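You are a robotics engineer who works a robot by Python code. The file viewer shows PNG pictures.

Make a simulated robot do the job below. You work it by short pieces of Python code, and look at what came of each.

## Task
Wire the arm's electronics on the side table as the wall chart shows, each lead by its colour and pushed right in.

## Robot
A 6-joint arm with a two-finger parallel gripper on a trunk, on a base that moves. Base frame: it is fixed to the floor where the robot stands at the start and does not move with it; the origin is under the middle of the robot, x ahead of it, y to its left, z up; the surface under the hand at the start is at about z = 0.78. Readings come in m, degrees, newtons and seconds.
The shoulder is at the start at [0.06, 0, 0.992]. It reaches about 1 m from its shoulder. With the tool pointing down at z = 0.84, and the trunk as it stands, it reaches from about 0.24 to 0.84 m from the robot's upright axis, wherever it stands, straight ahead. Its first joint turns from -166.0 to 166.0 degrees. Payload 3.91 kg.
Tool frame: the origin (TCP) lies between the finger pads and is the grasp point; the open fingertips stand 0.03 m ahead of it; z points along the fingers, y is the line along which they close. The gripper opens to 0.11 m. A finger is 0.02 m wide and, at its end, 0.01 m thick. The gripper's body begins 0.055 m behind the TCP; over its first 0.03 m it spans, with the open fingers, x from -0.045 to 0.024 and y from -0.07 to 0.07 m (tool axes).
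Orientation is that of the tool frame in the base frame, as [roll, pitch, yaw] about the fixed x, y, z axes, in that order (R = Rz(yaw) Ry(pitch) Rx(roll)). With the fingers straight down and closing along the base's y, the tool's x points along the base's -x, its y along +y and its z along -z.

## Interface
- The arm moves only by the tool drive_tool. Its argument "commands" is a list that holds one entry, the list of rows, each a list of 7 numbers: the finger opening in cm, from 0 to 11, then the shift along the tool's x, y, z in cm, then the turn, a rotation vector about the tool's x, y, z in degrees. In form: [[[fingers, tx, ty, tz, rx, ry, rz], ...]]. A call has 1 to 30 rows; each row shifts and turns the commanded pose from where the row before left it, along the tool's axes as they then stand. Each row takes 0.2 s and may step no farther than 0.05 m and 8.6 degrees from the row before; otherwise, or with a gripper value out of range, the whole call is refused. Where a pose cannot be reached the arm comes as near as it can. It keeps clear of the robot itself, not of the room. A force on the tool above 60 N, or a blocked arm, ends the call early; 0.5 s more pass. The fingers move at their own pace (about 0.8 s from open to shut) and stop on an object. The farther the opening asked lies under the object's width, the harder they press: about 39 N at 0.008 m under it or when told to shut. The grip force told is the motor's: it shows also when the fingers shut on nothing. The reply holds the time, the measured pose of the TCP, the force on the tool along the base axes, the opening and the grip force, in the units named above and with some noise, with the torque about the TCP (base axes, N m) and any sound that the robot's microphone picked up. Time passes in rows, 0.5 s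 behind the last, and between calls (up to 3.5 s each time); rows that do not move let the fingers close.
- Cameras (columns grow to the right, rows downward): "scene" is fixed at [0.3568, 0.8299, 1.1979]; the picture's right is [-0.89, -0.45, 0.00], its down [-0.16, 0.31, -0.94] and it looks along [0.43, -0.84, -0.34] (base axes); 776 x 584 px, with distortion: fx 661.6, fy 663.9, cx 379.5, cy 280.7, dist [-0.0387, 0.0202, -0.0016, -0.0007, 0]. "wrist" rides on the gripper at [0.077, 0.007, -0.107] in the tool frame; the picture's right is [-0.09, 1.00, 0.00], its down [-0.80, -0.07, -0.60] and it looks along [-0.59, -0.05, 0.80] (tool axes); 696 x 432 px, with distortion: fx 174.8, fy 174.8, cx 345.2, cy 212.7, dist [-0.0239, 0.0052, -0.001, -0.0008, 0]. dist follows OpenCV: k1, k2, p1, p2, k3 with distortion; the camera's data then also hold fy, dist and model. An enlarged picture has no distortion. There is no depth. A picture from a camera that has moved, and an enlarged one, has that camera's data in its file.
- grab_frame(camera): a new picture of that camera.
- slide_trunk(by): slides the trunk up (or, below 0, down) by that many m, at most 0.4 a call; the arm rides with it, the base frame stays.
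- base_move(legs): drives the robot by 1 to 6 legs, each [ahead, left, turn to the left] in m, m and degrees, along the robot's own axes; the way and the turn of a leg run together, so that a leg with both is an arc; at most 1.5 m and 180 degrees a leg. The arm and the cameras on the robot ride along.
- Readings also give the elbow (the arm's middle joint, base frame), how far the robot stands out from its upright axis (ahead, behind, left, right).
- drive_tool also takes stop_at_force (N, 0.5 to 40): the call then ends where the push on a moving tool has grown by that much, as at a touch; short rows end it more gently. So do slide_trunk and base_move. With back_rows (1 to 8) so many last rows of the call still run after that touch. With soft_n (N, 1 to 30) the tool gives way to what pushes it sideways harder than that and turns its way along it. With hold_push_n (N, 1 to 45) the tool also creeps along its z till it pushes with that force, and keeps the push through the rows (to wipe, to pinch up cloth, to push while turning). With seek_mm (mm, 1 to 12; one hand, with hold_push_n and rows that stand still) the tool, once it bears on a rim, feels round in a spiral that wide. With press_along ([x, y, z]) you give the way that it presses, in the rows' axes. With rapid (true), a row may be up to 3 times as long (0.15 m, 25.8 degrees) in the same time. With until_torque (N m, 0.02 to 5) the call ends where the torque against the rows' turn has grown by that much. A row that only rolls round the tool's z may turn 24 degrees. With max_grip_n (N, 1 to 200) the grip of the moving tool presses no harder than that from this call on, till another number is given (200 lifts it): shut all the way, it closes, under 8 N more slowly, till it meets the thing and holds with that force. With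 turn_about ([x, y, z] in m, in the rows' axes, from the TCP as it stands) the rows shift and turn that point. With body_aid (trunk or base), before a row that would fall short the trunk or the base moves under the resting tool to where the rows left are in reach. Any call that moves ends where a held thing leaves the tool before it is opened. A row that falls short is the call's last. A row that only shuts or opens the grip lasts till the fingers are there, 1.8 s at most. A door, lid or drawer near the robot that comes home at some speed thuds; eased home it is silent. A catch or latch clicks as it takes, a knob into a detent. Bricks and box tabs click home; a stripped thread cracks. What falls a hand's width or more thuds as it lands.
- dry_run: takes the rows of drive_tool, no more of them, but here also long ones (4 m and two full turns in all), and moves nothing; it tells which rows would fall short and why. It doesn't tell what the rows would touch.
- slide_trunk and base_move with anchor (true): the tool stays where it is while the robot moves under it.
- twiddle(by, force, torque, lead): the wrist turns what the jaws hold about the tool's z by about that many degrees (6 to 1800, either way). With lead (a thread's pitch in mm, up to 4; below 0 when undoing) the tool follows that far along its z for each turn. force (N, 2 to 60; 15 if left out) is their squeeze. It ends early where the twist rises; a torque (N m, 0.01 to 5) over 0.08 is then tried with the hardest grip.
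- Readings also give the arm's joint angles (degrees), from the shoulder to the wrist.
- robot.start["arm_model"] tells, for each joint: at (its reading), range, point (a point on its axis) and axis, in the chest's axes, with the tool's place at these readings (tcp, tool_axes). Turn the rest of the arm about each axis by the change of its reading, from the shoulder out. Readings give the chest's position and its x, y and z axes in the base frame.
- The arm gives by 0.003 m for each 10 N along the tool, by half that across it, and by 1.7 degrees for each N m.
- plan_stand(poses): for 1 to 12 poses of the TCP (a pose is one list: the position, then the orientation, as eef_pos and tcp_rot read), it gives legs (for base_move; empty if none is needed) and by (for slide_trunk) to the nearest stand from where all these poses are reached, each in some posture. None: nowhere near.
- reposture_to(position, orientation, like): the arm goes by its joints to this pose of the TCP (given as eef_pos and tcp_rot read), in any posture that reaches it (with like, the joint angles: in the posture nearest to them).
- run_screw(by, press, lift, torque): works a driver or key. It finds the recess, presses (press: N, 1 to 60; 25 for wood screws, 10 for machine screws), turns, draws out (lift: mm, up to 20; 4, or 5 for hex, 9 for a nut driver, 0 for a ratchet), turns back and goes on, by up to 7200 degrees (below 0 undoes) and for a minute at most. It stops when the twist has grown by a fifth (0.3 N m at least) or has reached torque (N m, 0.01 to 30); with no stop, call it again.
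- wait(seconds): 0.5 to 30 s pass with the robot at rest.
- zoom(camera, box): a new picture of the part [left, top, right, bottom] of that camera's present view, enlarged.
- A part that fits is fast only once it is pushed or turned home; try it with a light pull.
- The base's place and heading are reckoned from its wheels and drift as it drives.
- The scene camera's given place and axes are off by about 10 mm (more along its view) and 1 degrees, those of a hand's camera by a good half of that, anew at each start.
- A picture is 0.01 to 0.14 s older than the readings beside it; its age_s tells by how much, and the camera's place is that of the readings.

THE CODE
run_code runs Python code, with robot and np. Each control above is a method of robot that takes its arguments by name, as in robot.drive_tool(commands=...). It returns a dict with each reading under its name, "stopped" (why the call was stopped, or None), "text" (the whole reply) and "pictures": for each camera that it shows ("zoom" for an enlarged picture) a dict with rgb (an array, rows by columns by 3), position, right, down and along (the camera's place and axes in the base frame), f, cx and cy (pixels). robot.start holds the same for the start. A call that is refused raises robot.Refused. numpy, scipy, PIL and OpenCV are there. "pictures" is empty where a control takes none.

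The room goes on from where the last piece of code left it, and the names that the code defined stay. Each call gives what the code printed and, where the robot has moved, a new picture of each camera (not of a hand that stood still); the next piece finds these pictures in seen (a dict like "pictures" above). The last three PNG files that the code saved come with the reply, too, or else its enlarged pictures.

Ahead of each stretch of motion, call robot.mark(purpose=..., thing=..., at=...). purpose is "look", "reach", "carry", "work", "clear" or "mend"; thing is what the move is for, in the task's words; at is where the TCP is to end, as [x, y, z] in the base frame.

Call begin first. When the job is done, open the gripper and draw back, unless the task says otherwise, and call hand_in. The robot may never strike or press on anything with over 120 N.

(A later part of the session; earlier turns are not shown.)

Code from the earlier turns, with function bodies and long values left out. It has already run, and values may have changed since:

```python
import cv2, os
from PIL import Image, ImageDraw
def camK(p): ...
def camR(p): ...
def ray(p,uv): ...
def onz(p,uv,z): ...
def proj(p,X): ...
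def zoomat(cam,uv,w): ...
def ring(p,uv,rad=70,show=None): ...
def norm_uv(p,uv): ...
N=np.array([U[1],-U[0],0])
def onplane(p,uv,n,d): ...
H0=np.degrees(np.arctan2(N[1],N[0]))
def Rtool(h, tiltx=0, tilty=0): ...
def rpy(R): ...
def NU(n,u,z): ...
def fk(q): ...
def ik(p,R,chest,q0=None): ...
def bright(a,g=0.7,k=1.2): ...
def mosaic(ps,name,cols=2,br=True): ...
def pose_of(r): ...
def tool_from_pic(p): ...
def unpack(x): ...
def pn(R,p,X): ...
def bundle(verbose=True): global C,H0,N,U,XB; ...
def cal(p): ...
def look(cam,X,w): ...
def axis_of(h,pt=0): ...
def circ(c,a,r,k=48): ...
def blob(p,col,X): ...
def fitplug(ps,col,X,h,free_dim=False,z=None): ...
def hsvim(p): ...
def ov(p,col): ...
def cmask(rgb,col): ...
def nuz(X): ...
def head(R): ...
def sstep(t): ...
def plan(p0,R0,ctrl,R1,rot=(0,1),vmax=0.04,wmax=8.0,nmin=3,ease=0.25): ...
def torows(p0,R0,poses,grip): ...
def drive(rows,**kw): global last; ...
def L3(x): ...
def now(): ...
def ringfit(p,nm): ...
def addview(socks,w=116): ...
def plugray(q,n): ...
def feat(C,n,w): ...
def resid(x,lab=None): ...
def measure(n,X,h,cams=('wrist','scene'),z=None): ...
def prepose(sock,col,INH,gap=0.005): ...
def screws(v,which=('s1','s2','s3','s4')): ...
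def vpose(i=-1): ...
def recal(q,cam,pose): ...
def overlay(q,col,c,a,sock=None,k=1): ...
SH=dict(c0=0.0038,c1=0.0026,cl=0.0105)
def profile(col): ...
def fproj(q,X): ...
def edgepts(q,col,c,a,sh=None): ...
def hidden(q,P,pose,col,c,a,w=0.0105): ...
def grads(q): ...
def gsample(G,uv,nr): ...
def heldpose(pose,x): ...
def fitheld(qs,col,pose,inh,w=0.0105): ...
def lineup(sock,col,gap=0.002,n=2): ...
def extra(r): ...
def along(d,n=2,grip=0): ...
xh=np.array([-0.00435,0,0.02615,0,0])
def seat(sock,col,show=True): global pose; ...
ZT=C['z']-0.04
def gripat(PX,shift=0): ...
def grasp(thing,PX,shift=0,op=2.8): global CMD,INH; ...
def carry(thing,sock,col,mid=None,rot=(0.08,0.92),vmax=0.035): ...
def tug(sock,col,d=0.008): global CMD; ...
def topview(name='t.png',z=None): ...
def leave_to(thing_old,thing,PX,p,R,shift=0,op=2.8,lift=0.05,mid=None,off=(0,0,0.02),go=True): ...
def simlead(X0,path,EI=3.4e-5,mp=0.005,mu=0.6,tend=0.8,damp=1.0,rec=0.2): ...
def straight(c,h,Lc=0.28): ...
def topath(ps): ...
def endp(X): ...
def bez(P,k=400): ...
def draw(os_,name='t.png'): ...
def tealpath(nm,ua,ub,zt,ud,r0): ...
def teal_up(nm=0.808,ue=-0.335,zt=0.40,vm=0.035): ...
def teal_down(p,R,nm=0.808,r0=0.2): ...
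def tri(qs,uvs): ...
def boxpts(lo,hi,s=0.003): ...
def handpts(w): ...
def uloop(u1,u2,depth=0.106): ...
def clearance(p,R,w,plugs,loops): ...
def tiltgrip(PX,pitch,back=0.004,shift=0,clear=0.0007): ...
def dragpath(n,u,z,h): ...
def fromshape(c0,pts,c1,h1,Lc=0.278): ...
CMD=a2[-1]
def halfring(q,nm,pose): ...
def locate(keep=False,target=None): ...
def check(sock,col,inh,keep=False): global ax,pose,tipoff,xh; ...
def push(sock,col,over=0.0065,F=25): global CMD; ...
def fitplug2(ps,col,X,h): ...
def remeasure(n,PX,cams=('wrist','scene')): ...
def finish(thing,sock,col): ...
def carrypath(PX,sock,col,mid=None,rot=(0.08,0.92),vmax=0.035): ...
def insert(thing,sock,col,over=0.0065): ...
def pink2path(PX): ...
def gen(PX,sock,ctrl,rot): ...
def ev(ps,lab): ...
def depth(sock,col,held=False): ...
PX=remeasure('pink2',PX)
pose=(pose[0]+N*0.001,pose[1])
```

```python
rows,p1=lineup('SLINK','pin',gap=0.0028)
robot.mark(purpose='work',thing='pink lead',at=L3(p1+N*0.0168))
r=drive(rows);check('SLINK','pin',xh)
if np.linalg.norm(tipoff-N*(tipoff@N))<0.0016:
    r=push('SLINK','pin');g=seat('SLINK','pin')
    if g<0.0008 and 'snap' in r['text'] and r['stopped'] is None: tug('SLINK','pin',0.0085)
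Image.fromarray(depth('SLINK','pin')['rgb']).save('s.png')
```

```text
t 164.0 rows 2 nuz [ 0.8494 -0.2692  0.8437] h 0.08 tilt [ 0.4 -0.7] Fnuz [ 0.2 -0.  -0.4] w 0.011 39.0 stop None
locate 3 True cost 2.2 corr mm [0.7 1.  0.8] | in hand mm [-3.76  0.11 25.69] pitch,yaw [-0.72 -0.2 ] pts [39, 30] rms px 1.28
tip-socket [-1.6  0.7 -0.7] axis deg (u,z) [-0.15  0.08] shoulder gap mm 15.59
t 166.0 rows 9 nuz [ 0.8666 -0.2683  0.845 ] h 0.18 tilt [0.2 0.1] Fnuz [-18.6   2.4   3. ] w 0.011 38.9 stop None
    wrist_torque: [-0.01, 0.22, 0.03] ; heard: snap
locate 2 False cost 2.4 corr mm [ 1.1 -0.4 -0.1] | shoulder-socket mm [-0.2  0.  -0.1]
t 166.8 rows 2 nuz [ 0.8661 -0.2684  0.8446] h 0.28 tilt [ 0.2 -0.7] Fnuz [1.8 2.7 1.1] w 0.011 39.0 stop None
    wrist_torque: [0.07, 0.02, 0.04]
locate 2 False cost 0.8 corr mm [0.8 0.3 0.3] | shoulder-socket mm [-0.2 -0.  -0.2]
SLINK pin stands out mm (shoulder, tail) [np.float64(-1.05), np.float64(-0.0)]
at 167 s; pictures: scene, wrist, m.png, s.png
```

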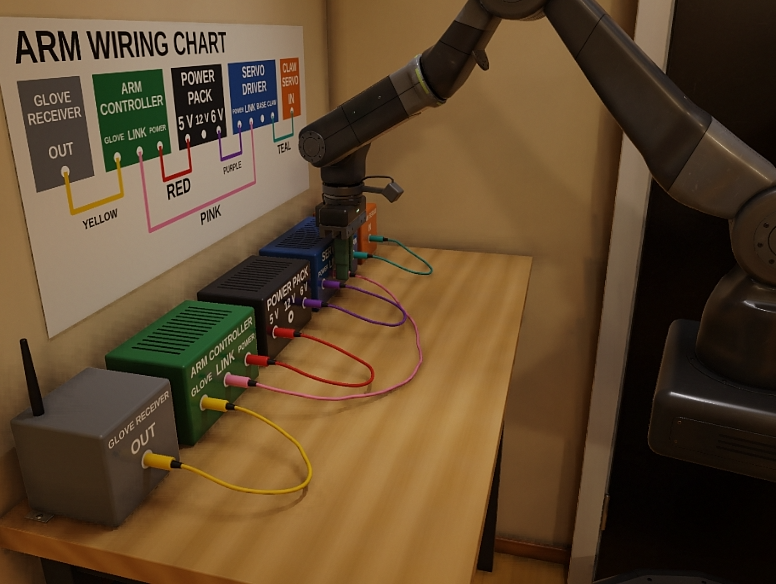

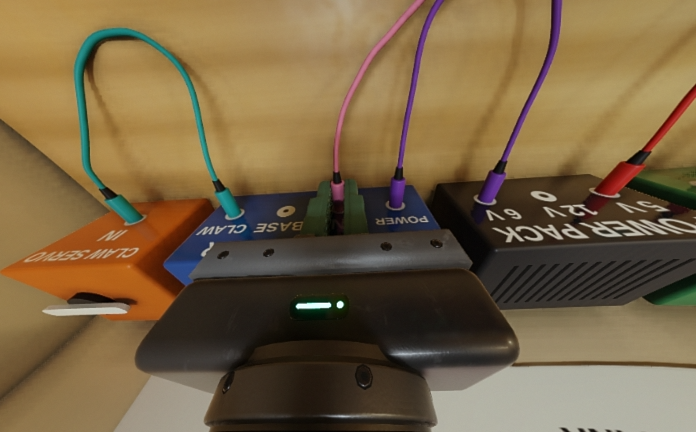

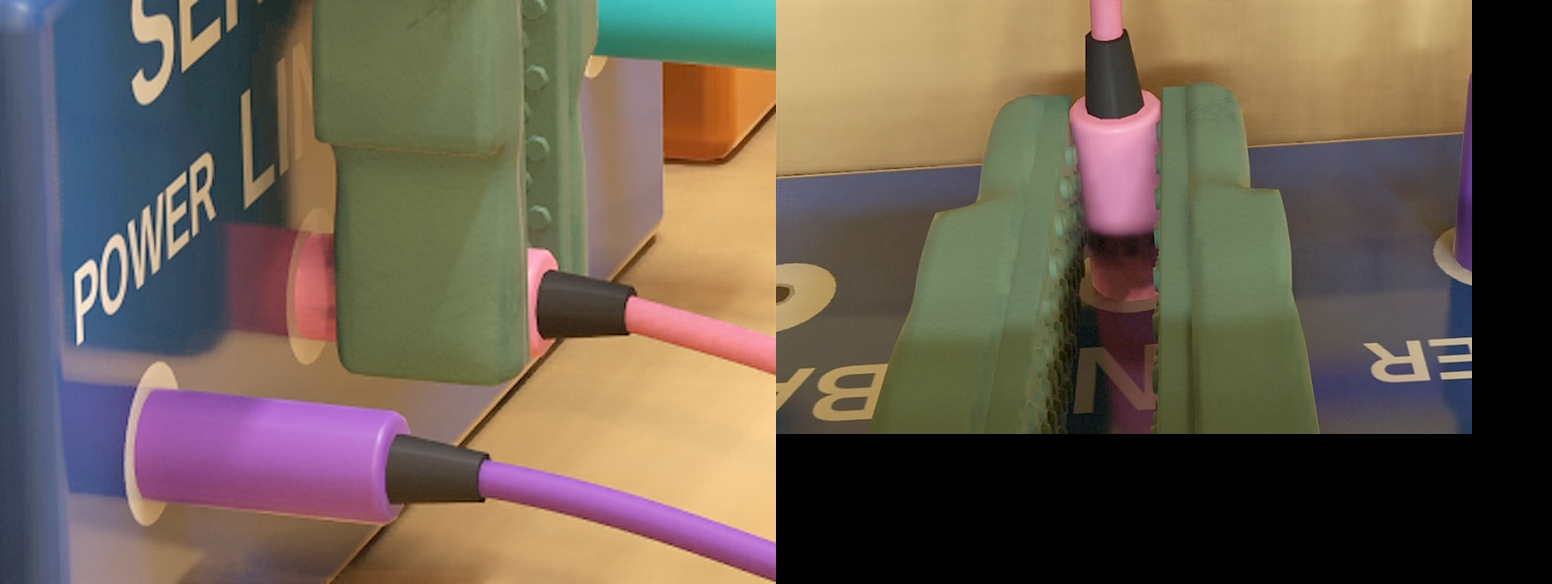

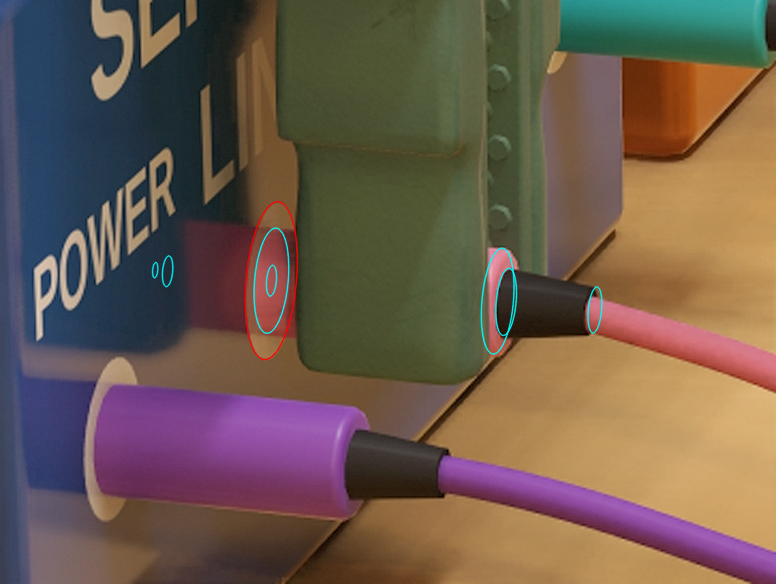

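```python
p,R=CMD;pe=NU(0.70,-0.21,ZT+0.23)
ps=plan(p,R,[p+[0,0,0.07],p+NU(-0.05,0.01,0.13),pe],Rtool(H0),vmax=0.04)
gr=[2.8 if a[2]<p[2]+0.03 else 11 for a,_ in ps]
robot.mark(purpose='clear',thing='pink lead',at=L3(pe))
r=drive([[2.8,0,0,0,0,0,0]]+torows(p,R,ps,gr));extra(r)
L=[('OUT','yel'),('GLOVE','yel'),('ALINK','pin'),('APOW','red'),('V5','red'),('V6','pur'),('SPOW','pur'),('SLINK','pin'),('CLAW','tea'),('IN','tea')]
ims=[dict(rgb=cv2.resize(depth(s,c)['rgb'][60:440,20:720],None,fx=.7,fy=.7,interpolation=cv2.INTER_AREA)) for s,c in L]
mosaic(ims,'m.png',cols=3,br=False)
Image.fromarray(bright(robot.zoom(camera='scene',box=[0,20,520,520])['pictures']['zoom']['rgb'])).save('s.png')
```

```text
t 169.8 rows 11 nuz [ 0.6996 -0.2111  1.0085] h 0.38 tilt [-0.1 -0.2] Fnuz [-0.8 -0.3  0. ] w 0.1094 0.0 stop None
    wrist_torque: [0.02, -0.02, 0.0]
OUT yel stands out mm (shoulder, tail) [np.float64(0.05), np.float64(0.05)]
GLOVE yel stands out mm (shoulder, tail) [np.float64(0.1), np.float64(0.15)]
ALINK pin stands out mm (shoulder, tail) [np.float64(-0.15), np.float64(0.2)]
APOW red stands out mm (shoulder, tail) [np.float64(0.1), np.float64(0.15)]
V5 red stands out mm (shoulder, tail) [np.float64(-1.2), np.float64(-0.0)]
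V6 pur stands out mm (shoulder, tail) [np.float64(-1.2), np.float64(0.1)]
SPOW pur stands out mm (shoulder, tail) [np.float64(-1.05), np.float64(0.05)]
SLINK pin stands out mm (shoulder, tail) [np.float64(-1.05), np.float64(0.05)]
CLAW tea stands out mm (shoulder, tail) [np.float64(-0.95), np.float64(0.05)]
IN tea stands out mm (shoulder, tail) [np.float64(0.05), np.float64(-0.0)]
at 170 s; pictures: scene, wrist, m.png, s.png
```

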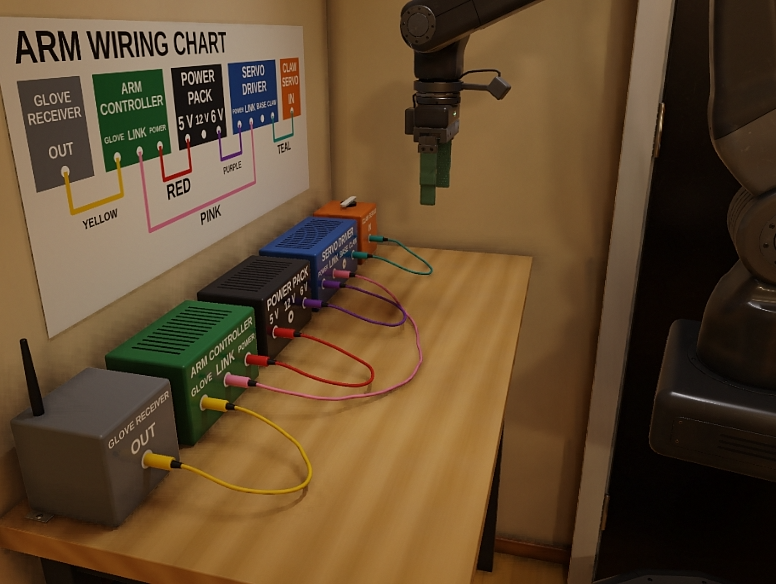

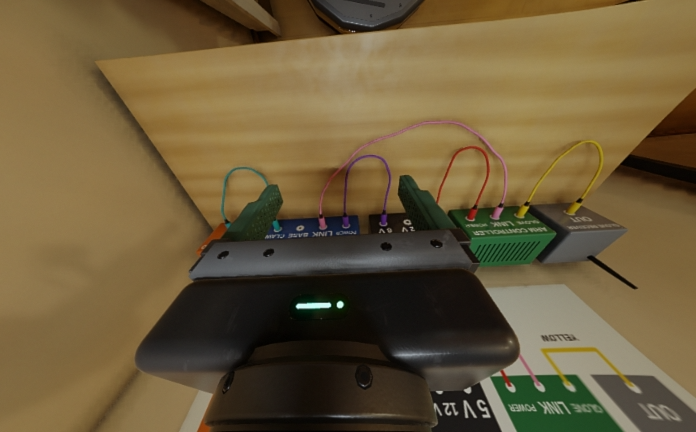

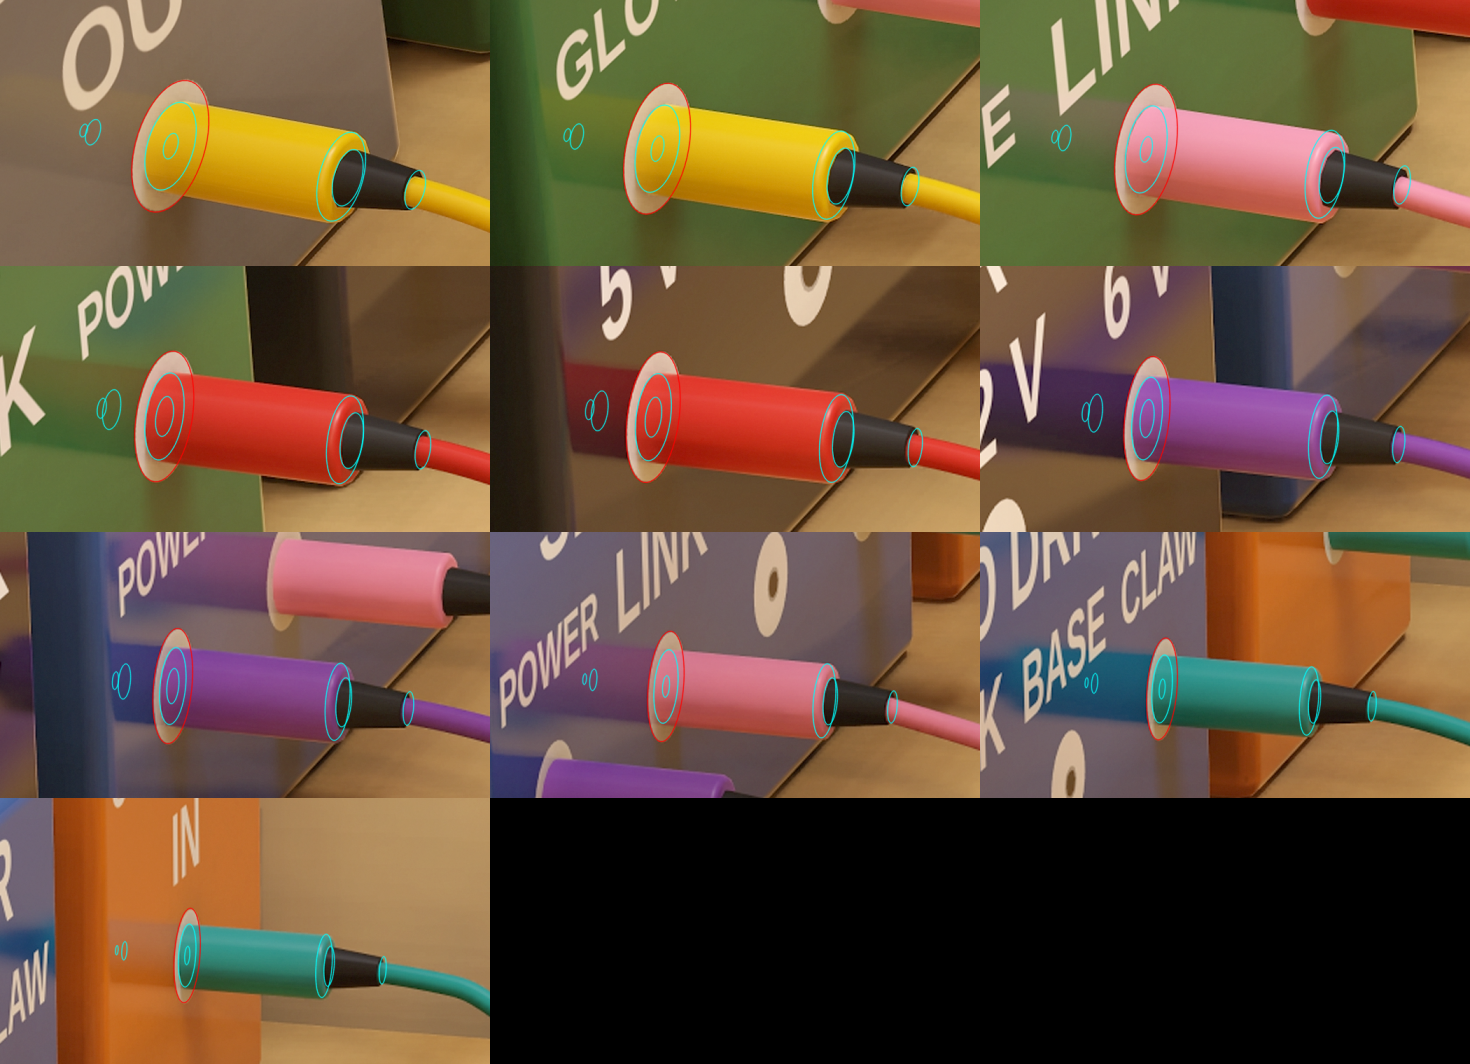

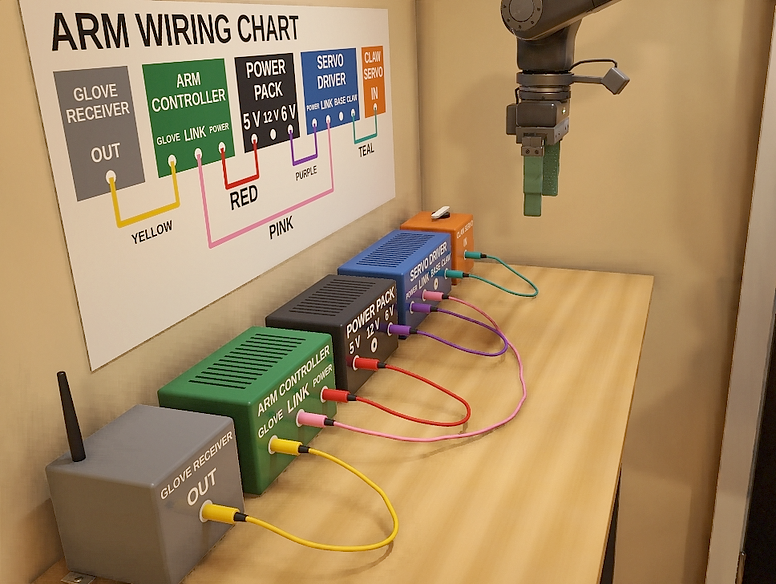

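Request:
hand_in()

```text
Handed in.
```

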